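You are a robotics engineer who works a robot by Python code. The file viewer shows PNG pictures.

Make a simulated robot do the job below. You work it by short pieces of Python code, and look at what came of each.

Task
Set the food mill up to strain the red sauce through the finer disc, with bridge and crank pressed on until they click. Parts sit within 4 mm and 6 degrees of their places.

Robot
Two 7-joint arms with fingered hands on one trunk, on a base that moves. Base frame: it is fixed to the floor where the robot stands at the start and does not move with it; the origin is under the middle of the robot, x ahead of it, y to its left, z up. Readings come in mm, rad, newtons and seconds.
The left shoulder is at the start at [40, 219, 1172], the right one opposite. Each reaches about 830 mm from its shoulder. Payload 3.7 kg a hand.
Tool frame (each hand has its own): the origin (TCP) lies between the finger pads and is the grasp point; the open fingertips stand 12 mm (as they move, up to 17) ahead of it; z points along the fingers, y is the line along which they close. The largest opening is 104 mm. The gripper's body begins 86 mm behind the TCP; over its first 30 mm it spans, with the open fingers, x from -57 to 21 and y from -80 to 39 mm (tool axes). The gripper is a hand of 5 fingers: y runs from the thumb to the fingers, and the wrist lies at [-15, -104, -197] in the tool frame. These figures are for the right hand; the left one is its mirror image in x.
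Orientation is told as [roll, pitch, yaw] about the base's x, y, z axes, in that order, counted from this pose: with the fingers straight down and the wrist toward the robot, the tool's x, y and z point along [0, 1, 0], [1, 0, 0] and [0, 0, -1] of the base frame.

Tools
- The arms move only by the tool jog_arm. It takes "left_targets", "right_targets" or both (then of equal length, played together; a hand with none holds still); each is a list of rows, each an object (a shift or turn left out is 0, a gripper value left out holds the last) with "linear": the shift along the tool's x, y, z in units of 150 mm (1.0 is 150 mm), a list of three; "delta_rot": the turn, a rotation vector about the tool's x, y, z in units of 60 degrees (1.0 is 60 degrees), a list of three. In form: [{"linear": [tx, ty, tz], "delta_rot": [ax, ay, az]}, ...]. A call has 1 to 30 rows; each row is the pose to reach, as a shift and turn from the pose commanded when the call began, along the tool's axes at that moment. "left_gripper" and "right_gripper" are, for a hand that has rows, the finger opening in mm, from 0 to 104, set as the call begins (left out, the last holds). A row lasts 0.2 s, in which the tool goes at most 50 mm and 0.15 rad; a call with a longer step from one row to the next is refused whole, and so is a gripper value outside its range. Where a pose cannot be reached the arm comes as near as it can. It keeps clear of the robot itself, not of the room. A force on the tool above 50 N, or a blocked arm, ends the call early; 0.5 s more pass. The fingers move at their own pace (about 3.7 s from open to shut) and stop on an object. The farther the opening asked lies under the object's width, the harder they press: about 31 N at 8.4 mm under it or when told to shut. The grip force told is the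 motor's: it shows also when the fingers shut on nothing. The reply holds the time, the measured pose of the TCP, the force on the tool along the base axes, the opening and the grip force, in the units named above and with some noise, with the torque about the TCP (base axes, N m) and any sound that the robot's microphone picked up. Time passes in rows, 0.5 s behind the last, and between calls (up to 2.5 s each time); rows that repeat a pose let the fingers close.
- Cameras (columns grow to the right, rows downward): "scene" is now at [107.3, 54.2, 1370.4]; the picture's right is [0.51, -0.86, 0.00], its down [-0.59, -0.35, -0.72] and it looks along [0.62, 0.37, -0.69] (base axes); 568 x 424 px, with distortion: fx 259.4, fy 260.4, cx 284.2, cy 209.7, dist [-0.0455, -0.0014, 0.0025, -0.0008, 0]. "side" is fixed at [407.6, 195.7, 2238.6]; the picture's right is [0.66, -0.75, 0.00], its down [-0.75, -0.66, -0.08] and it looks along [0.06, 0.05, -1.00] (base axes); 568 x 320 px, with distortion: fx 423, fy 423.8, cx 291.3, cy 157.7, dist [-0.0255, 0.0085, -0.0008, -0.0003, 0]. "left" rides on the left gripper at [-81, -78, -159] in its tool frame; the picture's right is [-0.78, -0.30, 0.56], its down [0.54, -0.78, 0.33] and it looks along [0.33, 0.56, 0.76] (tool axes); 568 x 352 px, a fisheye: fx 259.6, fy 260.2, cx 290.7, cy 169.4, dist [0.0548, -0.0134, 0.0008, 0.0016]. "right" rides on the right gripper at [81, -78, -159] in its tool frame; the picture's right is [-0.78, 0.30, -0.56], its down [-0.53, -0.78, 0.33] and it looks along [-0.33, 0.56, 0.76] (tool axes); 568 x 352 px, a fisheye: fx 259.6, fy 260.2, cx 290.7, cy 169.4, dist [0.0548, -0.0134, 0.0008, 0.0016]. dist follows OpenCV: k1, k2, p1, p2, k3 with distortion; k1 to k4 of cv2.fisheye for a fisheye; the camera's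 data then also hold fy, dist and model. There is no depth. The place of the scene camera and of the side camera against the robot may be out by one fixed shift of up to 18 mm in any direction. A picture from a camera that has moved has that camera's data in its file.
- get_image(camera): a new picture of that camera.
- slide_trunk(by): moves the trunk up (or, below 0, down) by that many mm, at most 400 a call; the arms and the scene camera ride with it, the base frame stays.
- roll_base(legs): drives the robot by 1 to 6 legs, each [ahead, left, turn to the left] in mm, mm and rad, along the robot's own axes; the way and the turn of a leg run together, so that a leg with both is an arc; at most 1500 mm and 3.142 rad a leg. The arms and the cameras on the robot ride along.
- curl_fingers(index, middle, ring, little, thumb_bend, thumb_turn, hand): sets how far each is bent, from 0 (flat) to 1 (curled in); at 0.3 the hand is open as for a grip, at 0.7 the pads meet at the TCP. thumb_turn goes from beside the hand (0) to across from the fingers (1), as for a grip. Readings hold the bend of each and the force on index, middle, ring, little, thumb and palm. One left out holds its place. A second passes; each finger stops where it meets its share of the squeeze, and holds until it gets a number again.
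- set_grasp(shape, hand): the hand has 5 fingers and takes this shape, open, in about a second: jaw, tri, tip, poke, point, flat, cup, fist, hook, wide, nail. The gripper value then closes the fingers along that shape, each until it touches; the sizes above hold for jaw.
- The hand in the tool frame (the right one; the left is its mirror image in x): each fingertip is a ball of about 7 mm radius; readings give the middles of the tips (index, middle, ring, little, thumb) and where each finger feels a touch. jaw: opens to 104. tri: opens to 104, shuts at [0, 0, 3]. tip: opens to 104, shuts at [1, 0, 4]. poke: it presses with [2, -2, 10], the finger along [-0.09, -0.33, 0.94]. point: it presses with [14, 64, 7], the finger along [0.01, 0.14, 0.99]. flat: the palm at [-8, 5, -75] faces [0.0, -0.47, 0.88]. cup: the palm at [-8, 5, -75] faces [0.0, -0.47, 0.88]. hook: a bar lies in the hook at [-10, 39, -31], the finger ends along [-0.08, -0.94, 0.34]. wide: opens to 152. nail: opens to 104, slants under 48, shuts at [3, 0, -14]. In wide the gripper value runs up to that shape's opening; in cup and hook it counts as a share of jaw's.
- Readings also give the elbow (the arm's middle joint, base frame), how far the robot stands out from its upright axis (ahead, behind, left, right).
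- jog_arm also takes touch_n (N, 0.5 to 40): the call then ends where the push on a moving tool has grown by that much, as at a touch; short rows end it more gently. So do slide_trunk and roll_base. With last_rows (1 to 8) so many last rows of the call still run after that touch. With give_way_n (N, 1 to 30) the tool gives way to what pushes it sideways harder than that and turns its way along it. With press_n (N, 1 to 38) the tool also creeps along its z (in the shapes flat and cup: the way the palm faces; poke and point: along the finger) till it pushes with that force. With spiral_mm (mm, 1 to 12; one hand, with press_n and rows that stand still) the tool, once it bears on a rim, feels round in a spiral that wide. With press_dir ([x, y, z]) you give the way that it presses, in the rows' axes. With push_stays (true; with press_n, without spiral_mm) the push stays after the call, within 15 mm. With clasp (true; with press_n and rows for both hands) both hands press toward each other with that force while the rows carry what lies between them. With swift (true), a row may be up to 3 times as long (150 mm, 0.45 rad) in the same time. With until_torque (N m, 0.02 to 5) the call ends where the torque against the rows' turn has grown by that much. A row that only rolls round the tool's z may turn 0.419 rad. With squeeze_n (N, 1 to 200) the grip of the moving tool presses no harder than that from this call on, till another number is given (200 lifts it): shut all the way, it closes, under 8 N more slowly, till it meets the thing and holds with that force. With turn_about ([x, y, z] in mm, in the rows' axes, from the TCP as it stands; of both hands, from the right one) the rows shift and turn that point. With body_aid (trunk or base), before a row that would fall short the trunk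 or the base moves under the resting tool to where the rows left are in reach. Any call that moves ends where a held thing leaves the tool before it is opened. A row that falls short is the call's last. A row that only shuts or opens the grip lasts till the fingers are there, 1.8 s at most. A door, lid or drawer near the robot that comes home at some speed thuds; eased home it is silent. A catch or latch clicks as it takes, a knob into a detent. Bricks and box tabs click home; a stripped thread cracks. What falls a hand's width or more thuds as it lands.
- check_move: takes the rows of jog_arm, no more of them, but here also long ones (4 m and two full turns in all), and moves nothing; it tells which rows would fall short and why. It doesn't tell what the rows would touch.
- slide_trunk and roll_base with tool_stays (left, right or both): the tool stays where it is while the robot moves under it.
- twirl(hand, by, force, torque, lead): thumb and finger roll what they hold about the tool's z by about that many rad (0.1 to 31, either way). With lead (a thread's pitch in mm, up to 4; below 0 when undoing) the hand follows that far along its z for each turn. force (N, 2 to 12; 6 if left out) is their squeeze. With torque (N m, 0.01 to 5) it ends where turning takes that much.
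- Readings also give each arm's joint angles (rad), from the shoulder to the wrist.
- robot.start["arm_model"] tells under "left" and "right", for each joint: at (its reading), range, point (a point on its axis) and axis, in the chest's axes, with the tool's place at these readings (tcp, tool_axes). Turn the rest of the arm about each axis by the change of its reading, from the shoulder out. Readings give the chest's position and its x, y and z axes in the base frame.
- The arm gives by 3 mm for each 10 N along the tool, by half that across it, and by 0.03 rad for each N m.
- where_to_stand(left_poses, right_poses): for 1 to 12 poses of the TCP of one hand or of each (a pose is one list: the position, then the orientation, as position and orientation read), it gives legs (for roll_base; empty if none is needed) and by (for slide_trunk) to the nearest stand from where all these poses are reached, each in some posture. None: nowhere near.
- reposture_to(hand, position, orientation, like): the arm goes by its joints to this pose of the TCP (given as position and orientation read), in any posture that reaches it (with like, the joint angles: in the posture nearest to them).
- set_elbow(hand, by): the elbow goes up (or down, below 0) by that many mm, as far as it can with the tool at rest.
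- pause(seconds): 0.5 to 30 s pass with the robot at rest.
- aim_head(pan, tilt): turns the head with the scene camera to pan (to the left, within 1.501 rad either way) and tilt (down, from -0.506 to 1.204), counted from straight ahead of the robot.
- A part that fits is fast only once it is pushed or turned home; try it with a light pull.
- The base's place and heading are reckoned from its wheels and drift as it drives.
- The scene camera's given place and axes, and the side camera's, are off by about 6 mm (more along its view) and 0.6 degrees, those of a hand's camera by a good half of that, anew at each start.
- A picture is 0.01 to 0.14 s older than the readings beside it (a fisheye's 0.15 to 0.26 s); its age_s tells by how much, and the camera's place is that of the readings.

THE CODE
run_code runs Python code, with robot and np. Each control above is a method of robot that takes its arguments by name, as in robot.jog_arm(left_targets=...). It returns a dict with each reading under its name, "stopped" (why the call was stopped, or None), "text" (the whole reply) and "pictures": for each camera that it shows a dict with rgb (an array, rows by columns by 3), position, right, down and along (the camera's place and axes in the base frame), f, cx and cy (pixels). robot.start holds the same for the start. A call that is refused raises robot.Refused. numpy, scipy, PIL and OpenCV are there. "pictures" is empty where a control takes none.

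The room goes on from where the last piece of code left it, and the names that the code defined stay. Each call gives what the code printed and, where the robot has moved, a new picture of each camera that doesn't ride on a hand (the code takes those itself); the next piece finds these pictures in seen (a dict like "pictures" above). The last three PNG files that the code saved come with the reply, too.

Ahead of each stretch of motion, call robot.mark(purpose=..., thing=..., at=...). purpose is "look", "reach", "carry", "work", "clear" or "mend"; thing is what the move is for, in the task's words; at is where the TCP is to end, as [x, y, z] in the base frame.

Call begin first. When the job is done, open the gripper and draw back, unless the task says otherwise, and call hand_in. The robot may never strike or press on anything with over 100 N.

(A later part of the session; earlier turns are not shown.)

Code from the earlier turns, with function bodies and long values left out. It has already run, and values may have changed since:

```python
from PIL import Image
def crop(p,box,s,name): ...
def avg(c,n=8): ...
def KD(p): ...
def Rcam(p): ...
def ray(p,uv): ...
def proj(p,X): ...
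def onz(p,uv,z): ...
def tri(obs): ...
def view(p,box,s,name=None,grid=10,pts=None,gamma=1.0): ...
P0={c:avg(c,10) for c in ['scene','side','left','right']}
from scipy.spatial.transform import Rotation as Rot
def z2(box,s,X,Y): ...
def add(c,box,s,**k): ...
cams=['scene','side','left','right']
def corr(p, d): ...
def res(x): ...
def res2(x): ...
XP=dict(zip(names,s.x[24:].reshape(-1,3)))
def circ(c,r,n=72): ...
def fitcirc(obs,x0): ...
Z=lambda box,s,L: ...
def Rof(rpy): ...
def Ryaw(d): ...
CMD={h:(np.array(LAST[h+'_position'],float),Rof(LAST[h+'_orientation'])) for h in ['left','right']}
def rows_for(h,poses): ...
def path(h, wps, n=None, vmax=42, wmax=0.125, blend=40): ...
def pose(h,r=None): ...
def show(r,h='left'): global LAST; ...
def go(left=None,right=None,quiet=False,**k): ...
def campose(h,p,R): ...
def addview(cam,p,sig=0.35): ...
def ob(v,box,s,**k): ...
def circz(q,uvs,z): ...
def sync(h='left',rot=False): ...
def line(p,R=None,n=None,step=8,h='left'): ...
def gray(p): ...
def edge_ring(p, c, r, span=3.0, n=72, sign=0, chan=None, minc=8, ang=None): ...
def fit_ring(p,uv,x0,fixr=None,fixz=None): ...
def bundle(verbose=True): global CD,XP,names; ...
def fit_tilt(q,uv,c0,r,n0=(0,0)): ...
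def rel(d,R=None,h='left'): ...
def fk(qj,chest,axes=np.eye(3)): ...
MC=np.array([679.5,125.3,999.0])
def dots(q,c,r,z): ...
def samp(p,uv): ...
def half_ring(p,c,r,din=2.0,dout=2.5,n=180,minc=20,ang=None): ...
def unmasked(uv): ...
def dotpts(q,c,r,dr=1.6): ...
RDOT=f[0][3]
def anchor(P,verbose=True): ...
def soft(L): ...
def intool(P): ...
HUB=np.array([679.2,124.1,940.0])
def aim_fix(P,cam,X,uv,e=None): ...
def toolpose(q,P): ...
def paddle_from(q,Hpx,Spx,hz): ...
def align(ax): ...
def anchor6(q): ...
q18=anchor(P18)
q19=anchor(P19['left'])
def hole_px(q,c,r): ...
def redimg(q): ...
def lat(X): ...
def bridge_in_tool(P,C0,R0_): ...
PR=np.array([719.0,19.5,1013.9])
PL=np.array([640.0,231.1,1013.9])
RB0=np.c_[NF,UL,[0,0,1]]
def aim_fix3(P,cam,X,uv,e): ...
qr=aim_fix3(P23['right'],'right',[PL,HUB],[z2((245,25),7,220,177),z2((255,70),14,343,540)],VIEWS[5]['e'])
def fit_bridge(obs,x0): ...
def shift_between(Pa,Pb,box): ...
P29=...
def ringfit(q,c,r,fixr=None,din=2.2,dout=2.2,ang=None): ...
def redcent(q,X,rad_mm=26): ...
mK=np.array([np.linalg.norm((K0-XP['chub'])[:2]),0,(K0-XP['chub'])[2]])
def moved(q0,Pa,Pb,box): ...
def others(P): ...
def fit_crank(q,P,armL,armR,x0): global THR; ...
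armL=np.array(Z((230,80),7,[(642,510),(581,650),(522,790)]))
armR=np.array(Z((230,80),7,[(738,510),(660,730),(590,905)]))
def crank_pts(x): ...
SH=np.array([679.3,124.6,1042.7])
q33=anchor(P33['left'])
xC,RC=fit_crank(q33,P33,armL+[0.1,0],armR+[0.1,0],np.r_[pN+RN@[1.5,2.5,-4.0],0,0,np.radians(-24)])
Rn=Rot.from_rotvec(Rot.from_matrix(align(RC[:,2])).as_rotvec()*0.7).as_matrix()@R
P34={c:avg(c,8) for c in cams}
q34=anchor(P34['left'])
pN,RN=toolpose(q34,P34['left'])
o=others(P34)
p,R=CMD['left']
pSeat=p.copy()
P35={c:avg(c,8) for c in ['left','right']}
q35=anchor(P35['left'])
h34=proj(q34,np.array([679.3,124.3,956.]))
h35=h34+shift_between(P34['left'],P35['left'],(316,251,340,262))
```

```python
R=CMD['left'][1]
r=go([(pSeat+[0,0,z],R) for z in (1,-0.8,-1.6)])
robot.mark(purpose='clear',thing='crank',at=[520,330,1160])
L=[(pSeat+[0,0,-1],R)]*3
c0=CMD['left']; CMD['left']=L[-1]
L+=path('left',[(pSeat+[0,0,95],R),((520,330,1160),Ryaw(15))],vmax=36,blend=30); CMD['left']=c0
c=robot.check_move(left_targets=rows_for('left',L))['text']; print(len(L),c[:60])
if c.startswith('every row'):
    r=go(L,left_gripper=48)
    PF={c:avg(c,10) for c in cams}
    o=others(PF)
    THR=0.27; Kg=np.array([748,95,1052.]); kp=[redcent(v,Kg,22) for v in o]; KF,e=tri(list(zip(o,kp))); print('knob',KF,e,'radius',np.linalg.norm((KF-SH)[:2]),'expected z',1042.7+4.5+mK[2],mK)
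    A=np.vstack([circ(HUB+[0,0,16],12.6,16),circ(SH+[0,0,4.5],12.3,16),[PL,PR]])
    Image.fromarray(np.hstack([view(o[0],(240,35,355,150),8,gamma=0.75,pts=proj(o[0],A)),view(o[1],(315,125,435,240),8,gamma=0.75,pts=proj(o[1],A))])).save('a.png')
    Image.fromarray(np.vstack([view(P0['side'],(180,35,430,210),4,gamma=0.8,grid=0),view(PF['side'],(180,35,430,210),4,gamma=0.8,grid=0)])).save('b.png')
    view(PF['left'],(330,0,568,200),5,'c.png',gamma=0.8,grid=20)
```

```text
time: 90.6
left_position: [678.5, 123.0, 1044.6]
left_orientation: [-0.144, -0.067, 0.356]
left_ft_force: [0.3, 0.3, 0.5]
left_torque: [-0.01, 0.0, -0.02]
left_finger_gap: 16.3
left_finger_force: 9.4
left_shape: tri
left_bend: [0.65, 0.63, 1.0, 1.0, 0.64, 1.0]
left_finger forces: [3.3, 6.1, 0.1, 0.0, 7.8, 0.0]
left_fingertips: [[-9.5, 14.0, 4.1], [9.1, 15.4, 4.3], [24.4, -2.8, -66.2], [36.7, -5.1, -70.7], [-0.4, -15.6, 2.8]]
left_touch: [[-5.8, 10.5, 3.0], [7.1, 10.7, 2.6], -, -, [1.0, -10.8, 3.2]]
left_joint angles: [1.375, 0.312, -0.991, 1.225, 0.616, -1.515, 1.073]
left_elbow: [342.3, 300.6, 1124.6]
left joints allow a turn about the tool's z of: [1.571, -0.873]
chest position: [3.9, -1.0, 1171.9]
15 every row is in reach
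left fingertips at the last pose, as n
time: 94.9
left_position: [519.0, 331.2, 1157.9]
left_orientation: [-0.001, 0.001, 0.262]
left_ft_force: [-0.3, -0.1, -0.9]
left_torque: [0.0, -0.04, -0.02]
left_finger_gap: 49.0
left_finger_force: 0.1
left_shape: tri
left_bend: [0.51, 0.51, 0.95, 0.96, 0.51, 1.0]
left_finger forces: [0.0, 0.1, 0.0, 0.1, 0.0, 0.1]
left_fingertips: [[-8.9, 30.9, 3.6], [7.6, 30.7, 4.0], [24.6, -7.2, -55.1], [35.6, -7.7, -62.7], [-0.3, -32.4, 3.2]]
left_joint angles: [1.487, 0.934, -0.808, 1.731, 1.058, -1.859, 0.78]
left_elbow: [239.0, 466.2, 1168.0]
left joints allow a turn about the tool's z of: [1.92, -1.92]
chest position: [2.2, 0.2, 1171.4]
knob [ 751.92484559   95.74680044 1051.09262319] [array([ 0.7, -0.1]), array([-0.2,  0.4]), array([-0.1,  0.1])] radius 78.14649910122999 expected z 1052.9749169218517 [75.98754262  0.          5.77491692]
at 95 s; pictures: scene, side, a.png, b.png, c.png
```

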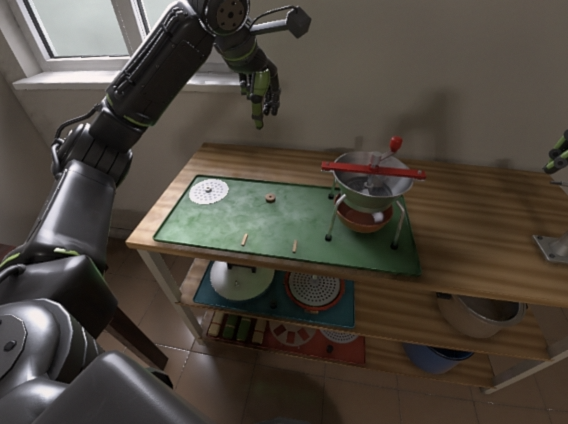

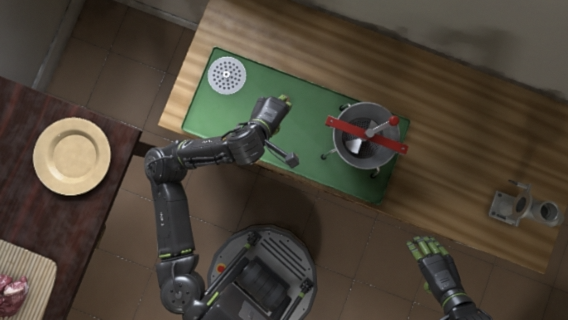

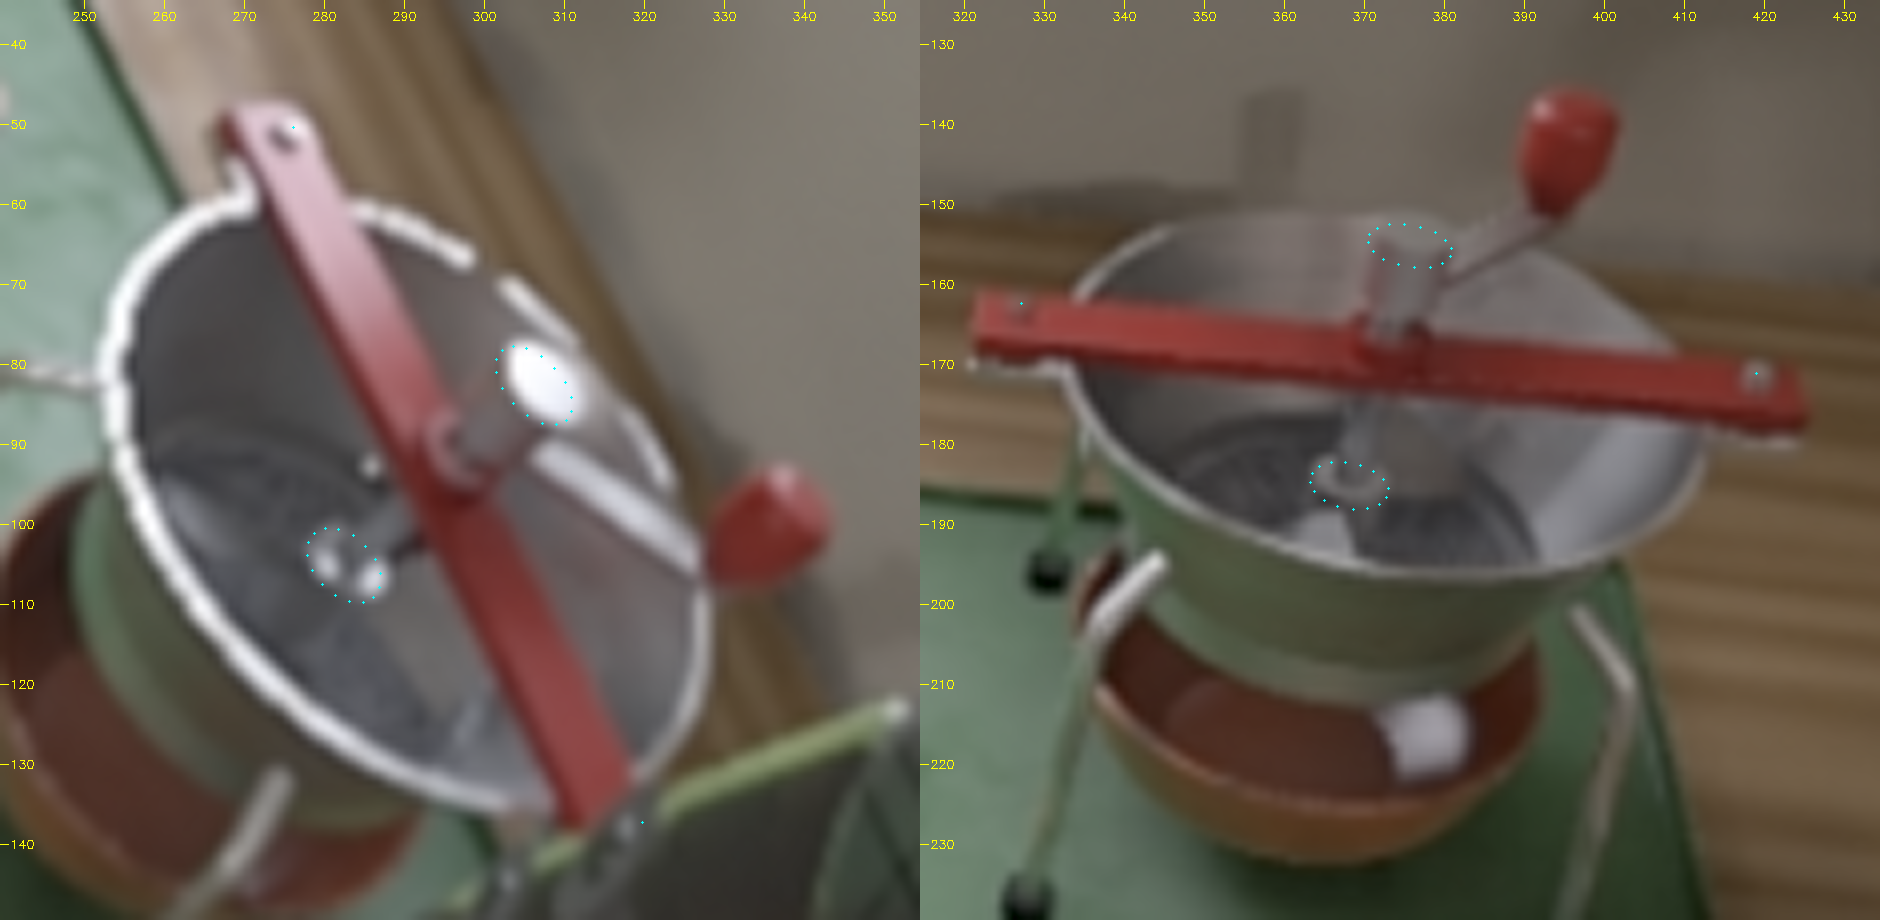

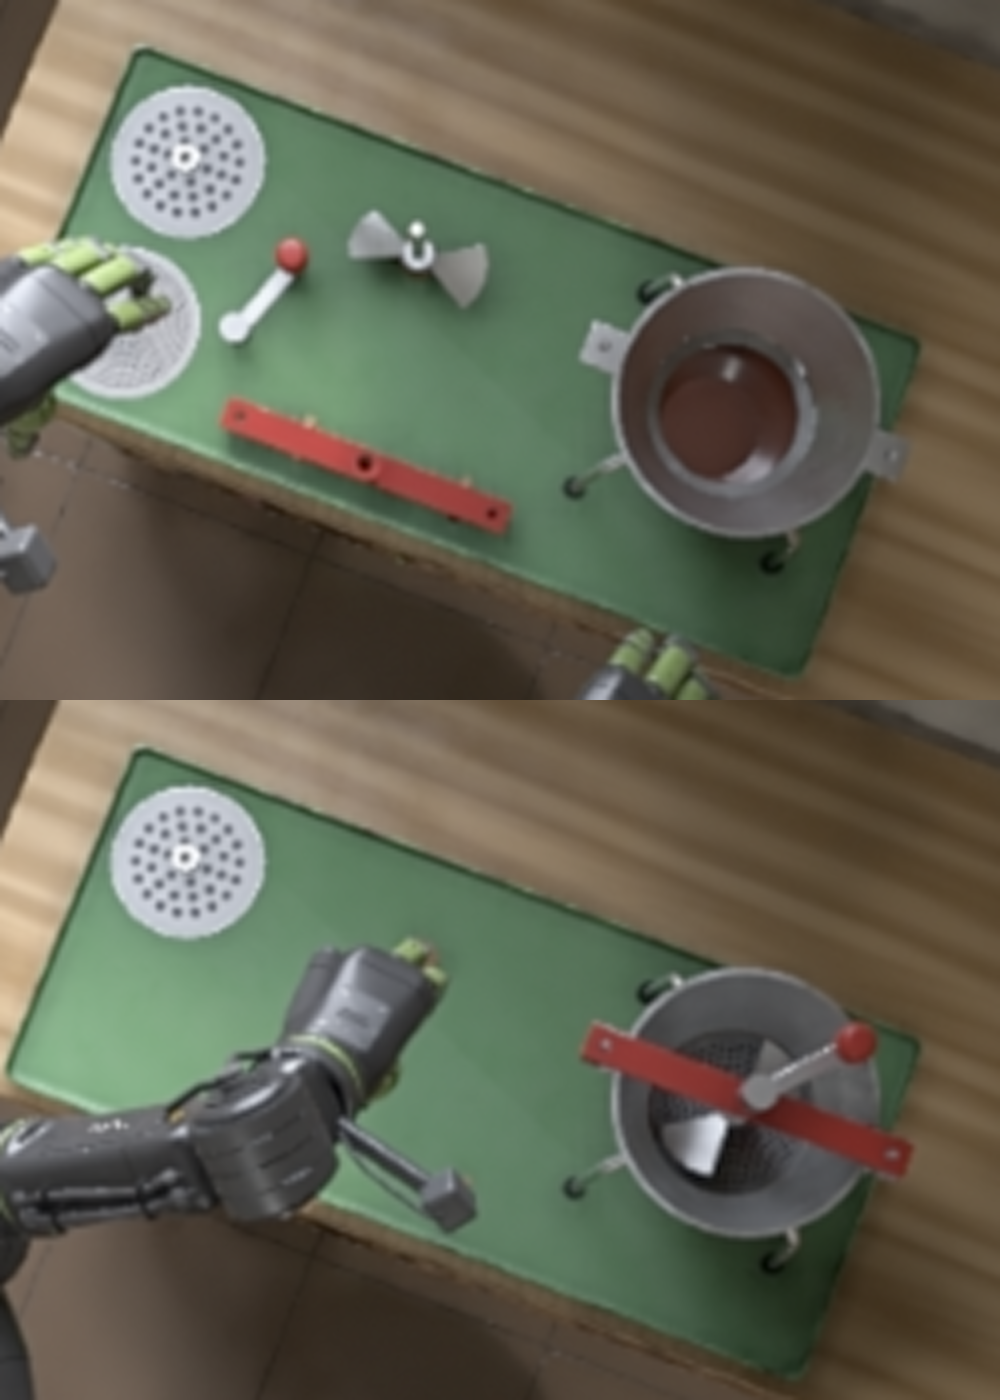

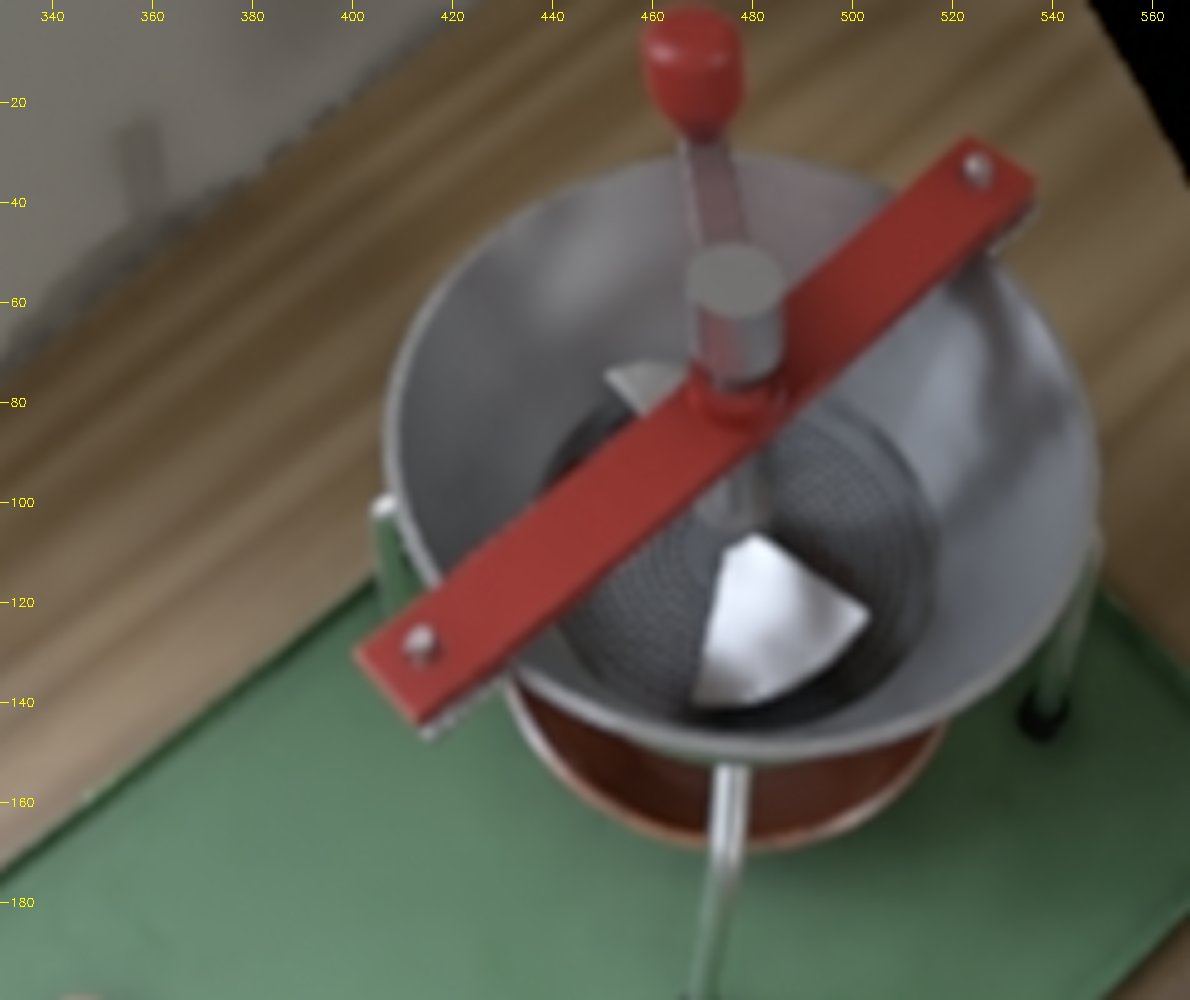

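```python
qF=aim_fix3(PF['left'],'left',[PL,PR,XP['fNR']],[z2((330,0),5,420,638),z2((330,0),5,977,163),z2((330,0),5,1043,716)],0)
o=others(PF)
print('crank hub top',tri([(qF,z2((330,0),5,735,281)),(o[0],z2((240,35),8,544,383)),(o[2],z2((180,35),4,761,1091-700))]))
cs=np.array(Z((330,0),5,[(354,653),(421,716),(969,135),(1036,181)]))
print('bridge corners (front, left)',((onz(qF,cs,1007.5)-MC)@RB0).round(1))
Image.fromarray(np.vstack([np.hstack([view(Pp['right'],(255,38,295,72),14,gamma=0.8),view(Pp['scene'],(315,150,350,184),14,gamma=0.8),view(Pp['scene'],(400,158,435,192),14,gamma=0.8)]) for Pp in (P29,PF)])).save('a.png')
A=np.vstack([circ(MC,100.3,60),circ((679.3,124.2,925.6),RDOT,40),circ(SH+[0,0,4.5],12.3,16),[MC+RB0@[a,b,z] for a in (-12.8,12.8) for b in (-127.5,127.5) for z in (0,8.5)]])
view(qF,(390,0,560,175),7,'c.png',gamma=0.8,pts=proj(qF,A));
```

```text
left [ 0.431  1.232 -0.341  0.005 -0.004 -0.003] [-0.04  0.14  0.3  -0.02 -0.3  -0.22]
crank hub top (array([ 681.30315196,  124.10546559, 1049.21091741]), [array([-0.3, -0.2]), array([0.1, 0.2]), array([-0.2,  0.2])])
bridge corners (front, left) [[  12.2  126.9    8.5]
 [ -13.9  124.9    8.5]
 [  12.2 -127.2    8.5]
 [ -13.  -125.9    8.5]]
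at 95 s; pictures: a.png, c.png
```

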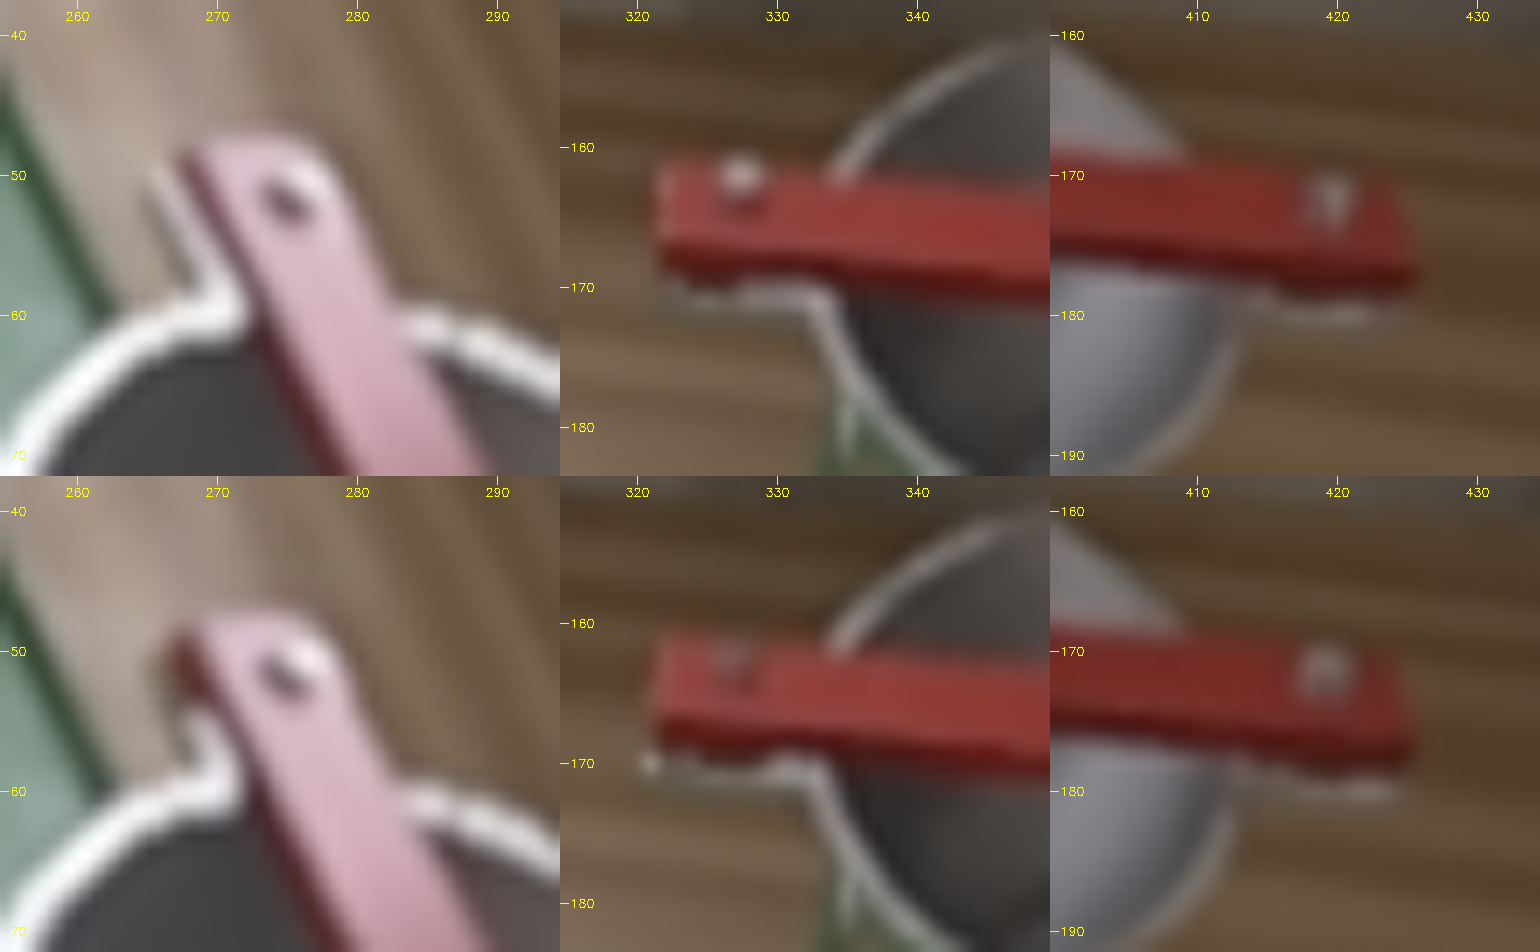

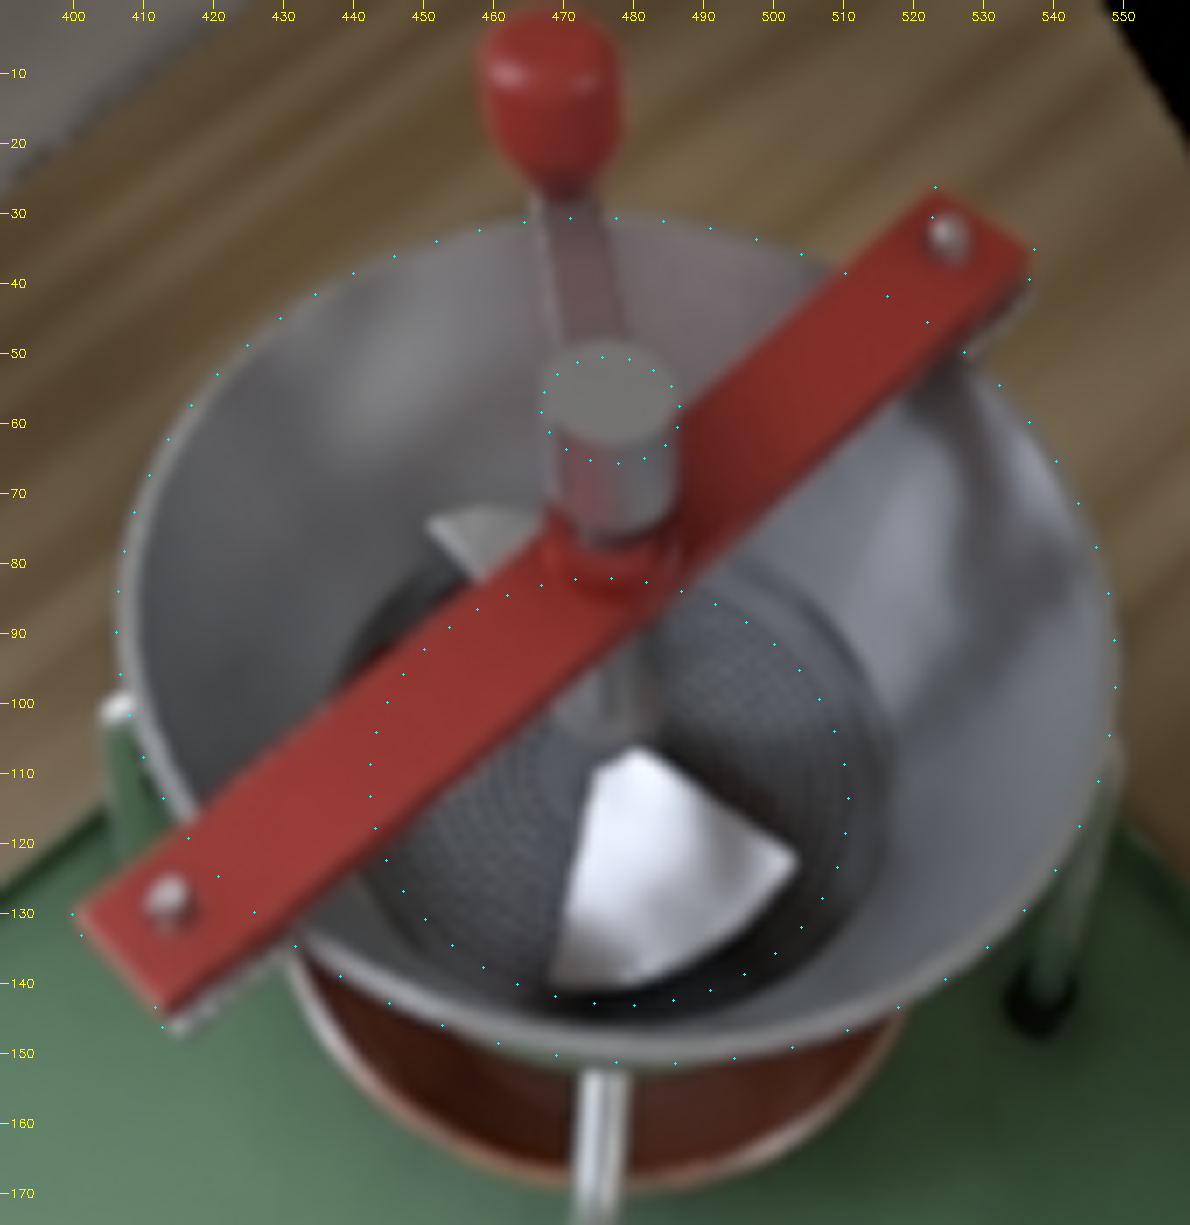

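```python
# blade corners when first seated (two hand views), and now
c1,e1=tri([(q18,z2((220,120),6,737,903)),(q19,z2((260,150),7,793,865))]); c2,e2=tri([(q18,z2((220,120),6,487,230)),(q19,z2((260,150),7,559,236))]); c3,e3=tri([(q18,z2((220,120),6,852,260)),(q19,z2((260,150),7,895,288))])
for c,e in ((c1,e1),(c2,e2),(c3,e3)): print(c.round(1),np.hypot(*(c-HUB)[:2]).round(1),e)
uA=z2((390,0),7,799,862); uB=z2((390,0),7,425,524)
for z in (957,959,961,963,965,967):
    a=onz(qF,uA,z); b=onz(qF,uB,z); print(z,((a+b)/2).round(1),(np.linalg.norm(a-b)/2).round(1))
print(((c1+c2)/2).round(1),np.linalg.norm(c1-c2)/2)
A=circ(HUB+[0.5,0,16],12.6,24)
o29=others(P29)
Image.fromarray(np.hstack([view(qF,(458,82,498,122),14,gamma=1.0,pts=proj(qF,A)),view(o29[1],(350,165,390,205),14,gamma=0.8,pts=proj(o29[1],A)),view(o[1],(350,165,390,205),14,gamma=0.8,pts=proj(o[1],A))])).save('a.png')
```

```text
[626.  107.9 963.8] 55.6 [array([0.4, 0.5]), array([-0.3, -0.4])]
[736.4 142.1 955.8] 60.0 [array([0. , 0.7]), array([ 0. , -0.6])]
[724.6  90.6 924. ] 56.4 [array([0.1, 0.6]), array([-0. , -0.5])]
957 [684.6 122.9 957. ] 57.9
959 [683.3 123.6 959. ] 57.5
961 [682.1 124.2 961. ] 57.2
963 [680.9 124.8 963. ] 56.9
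965 [679.7 125.4 965. ] 56.6
967 [678.5 126.1 967. ] 56.2
[681.2 125.  959.8] 57.92132610822505
at 95 s; pictures: a.png
```

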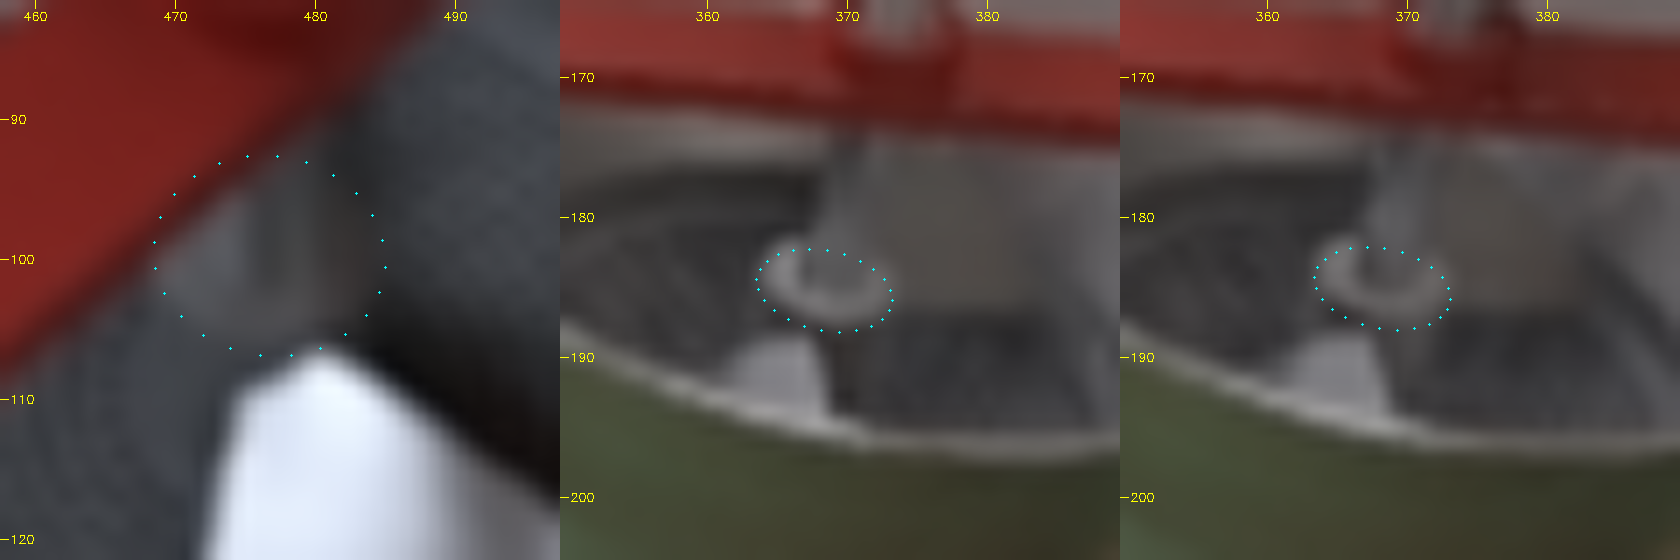

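Request:
hand_in()

```text
Handed in.
```

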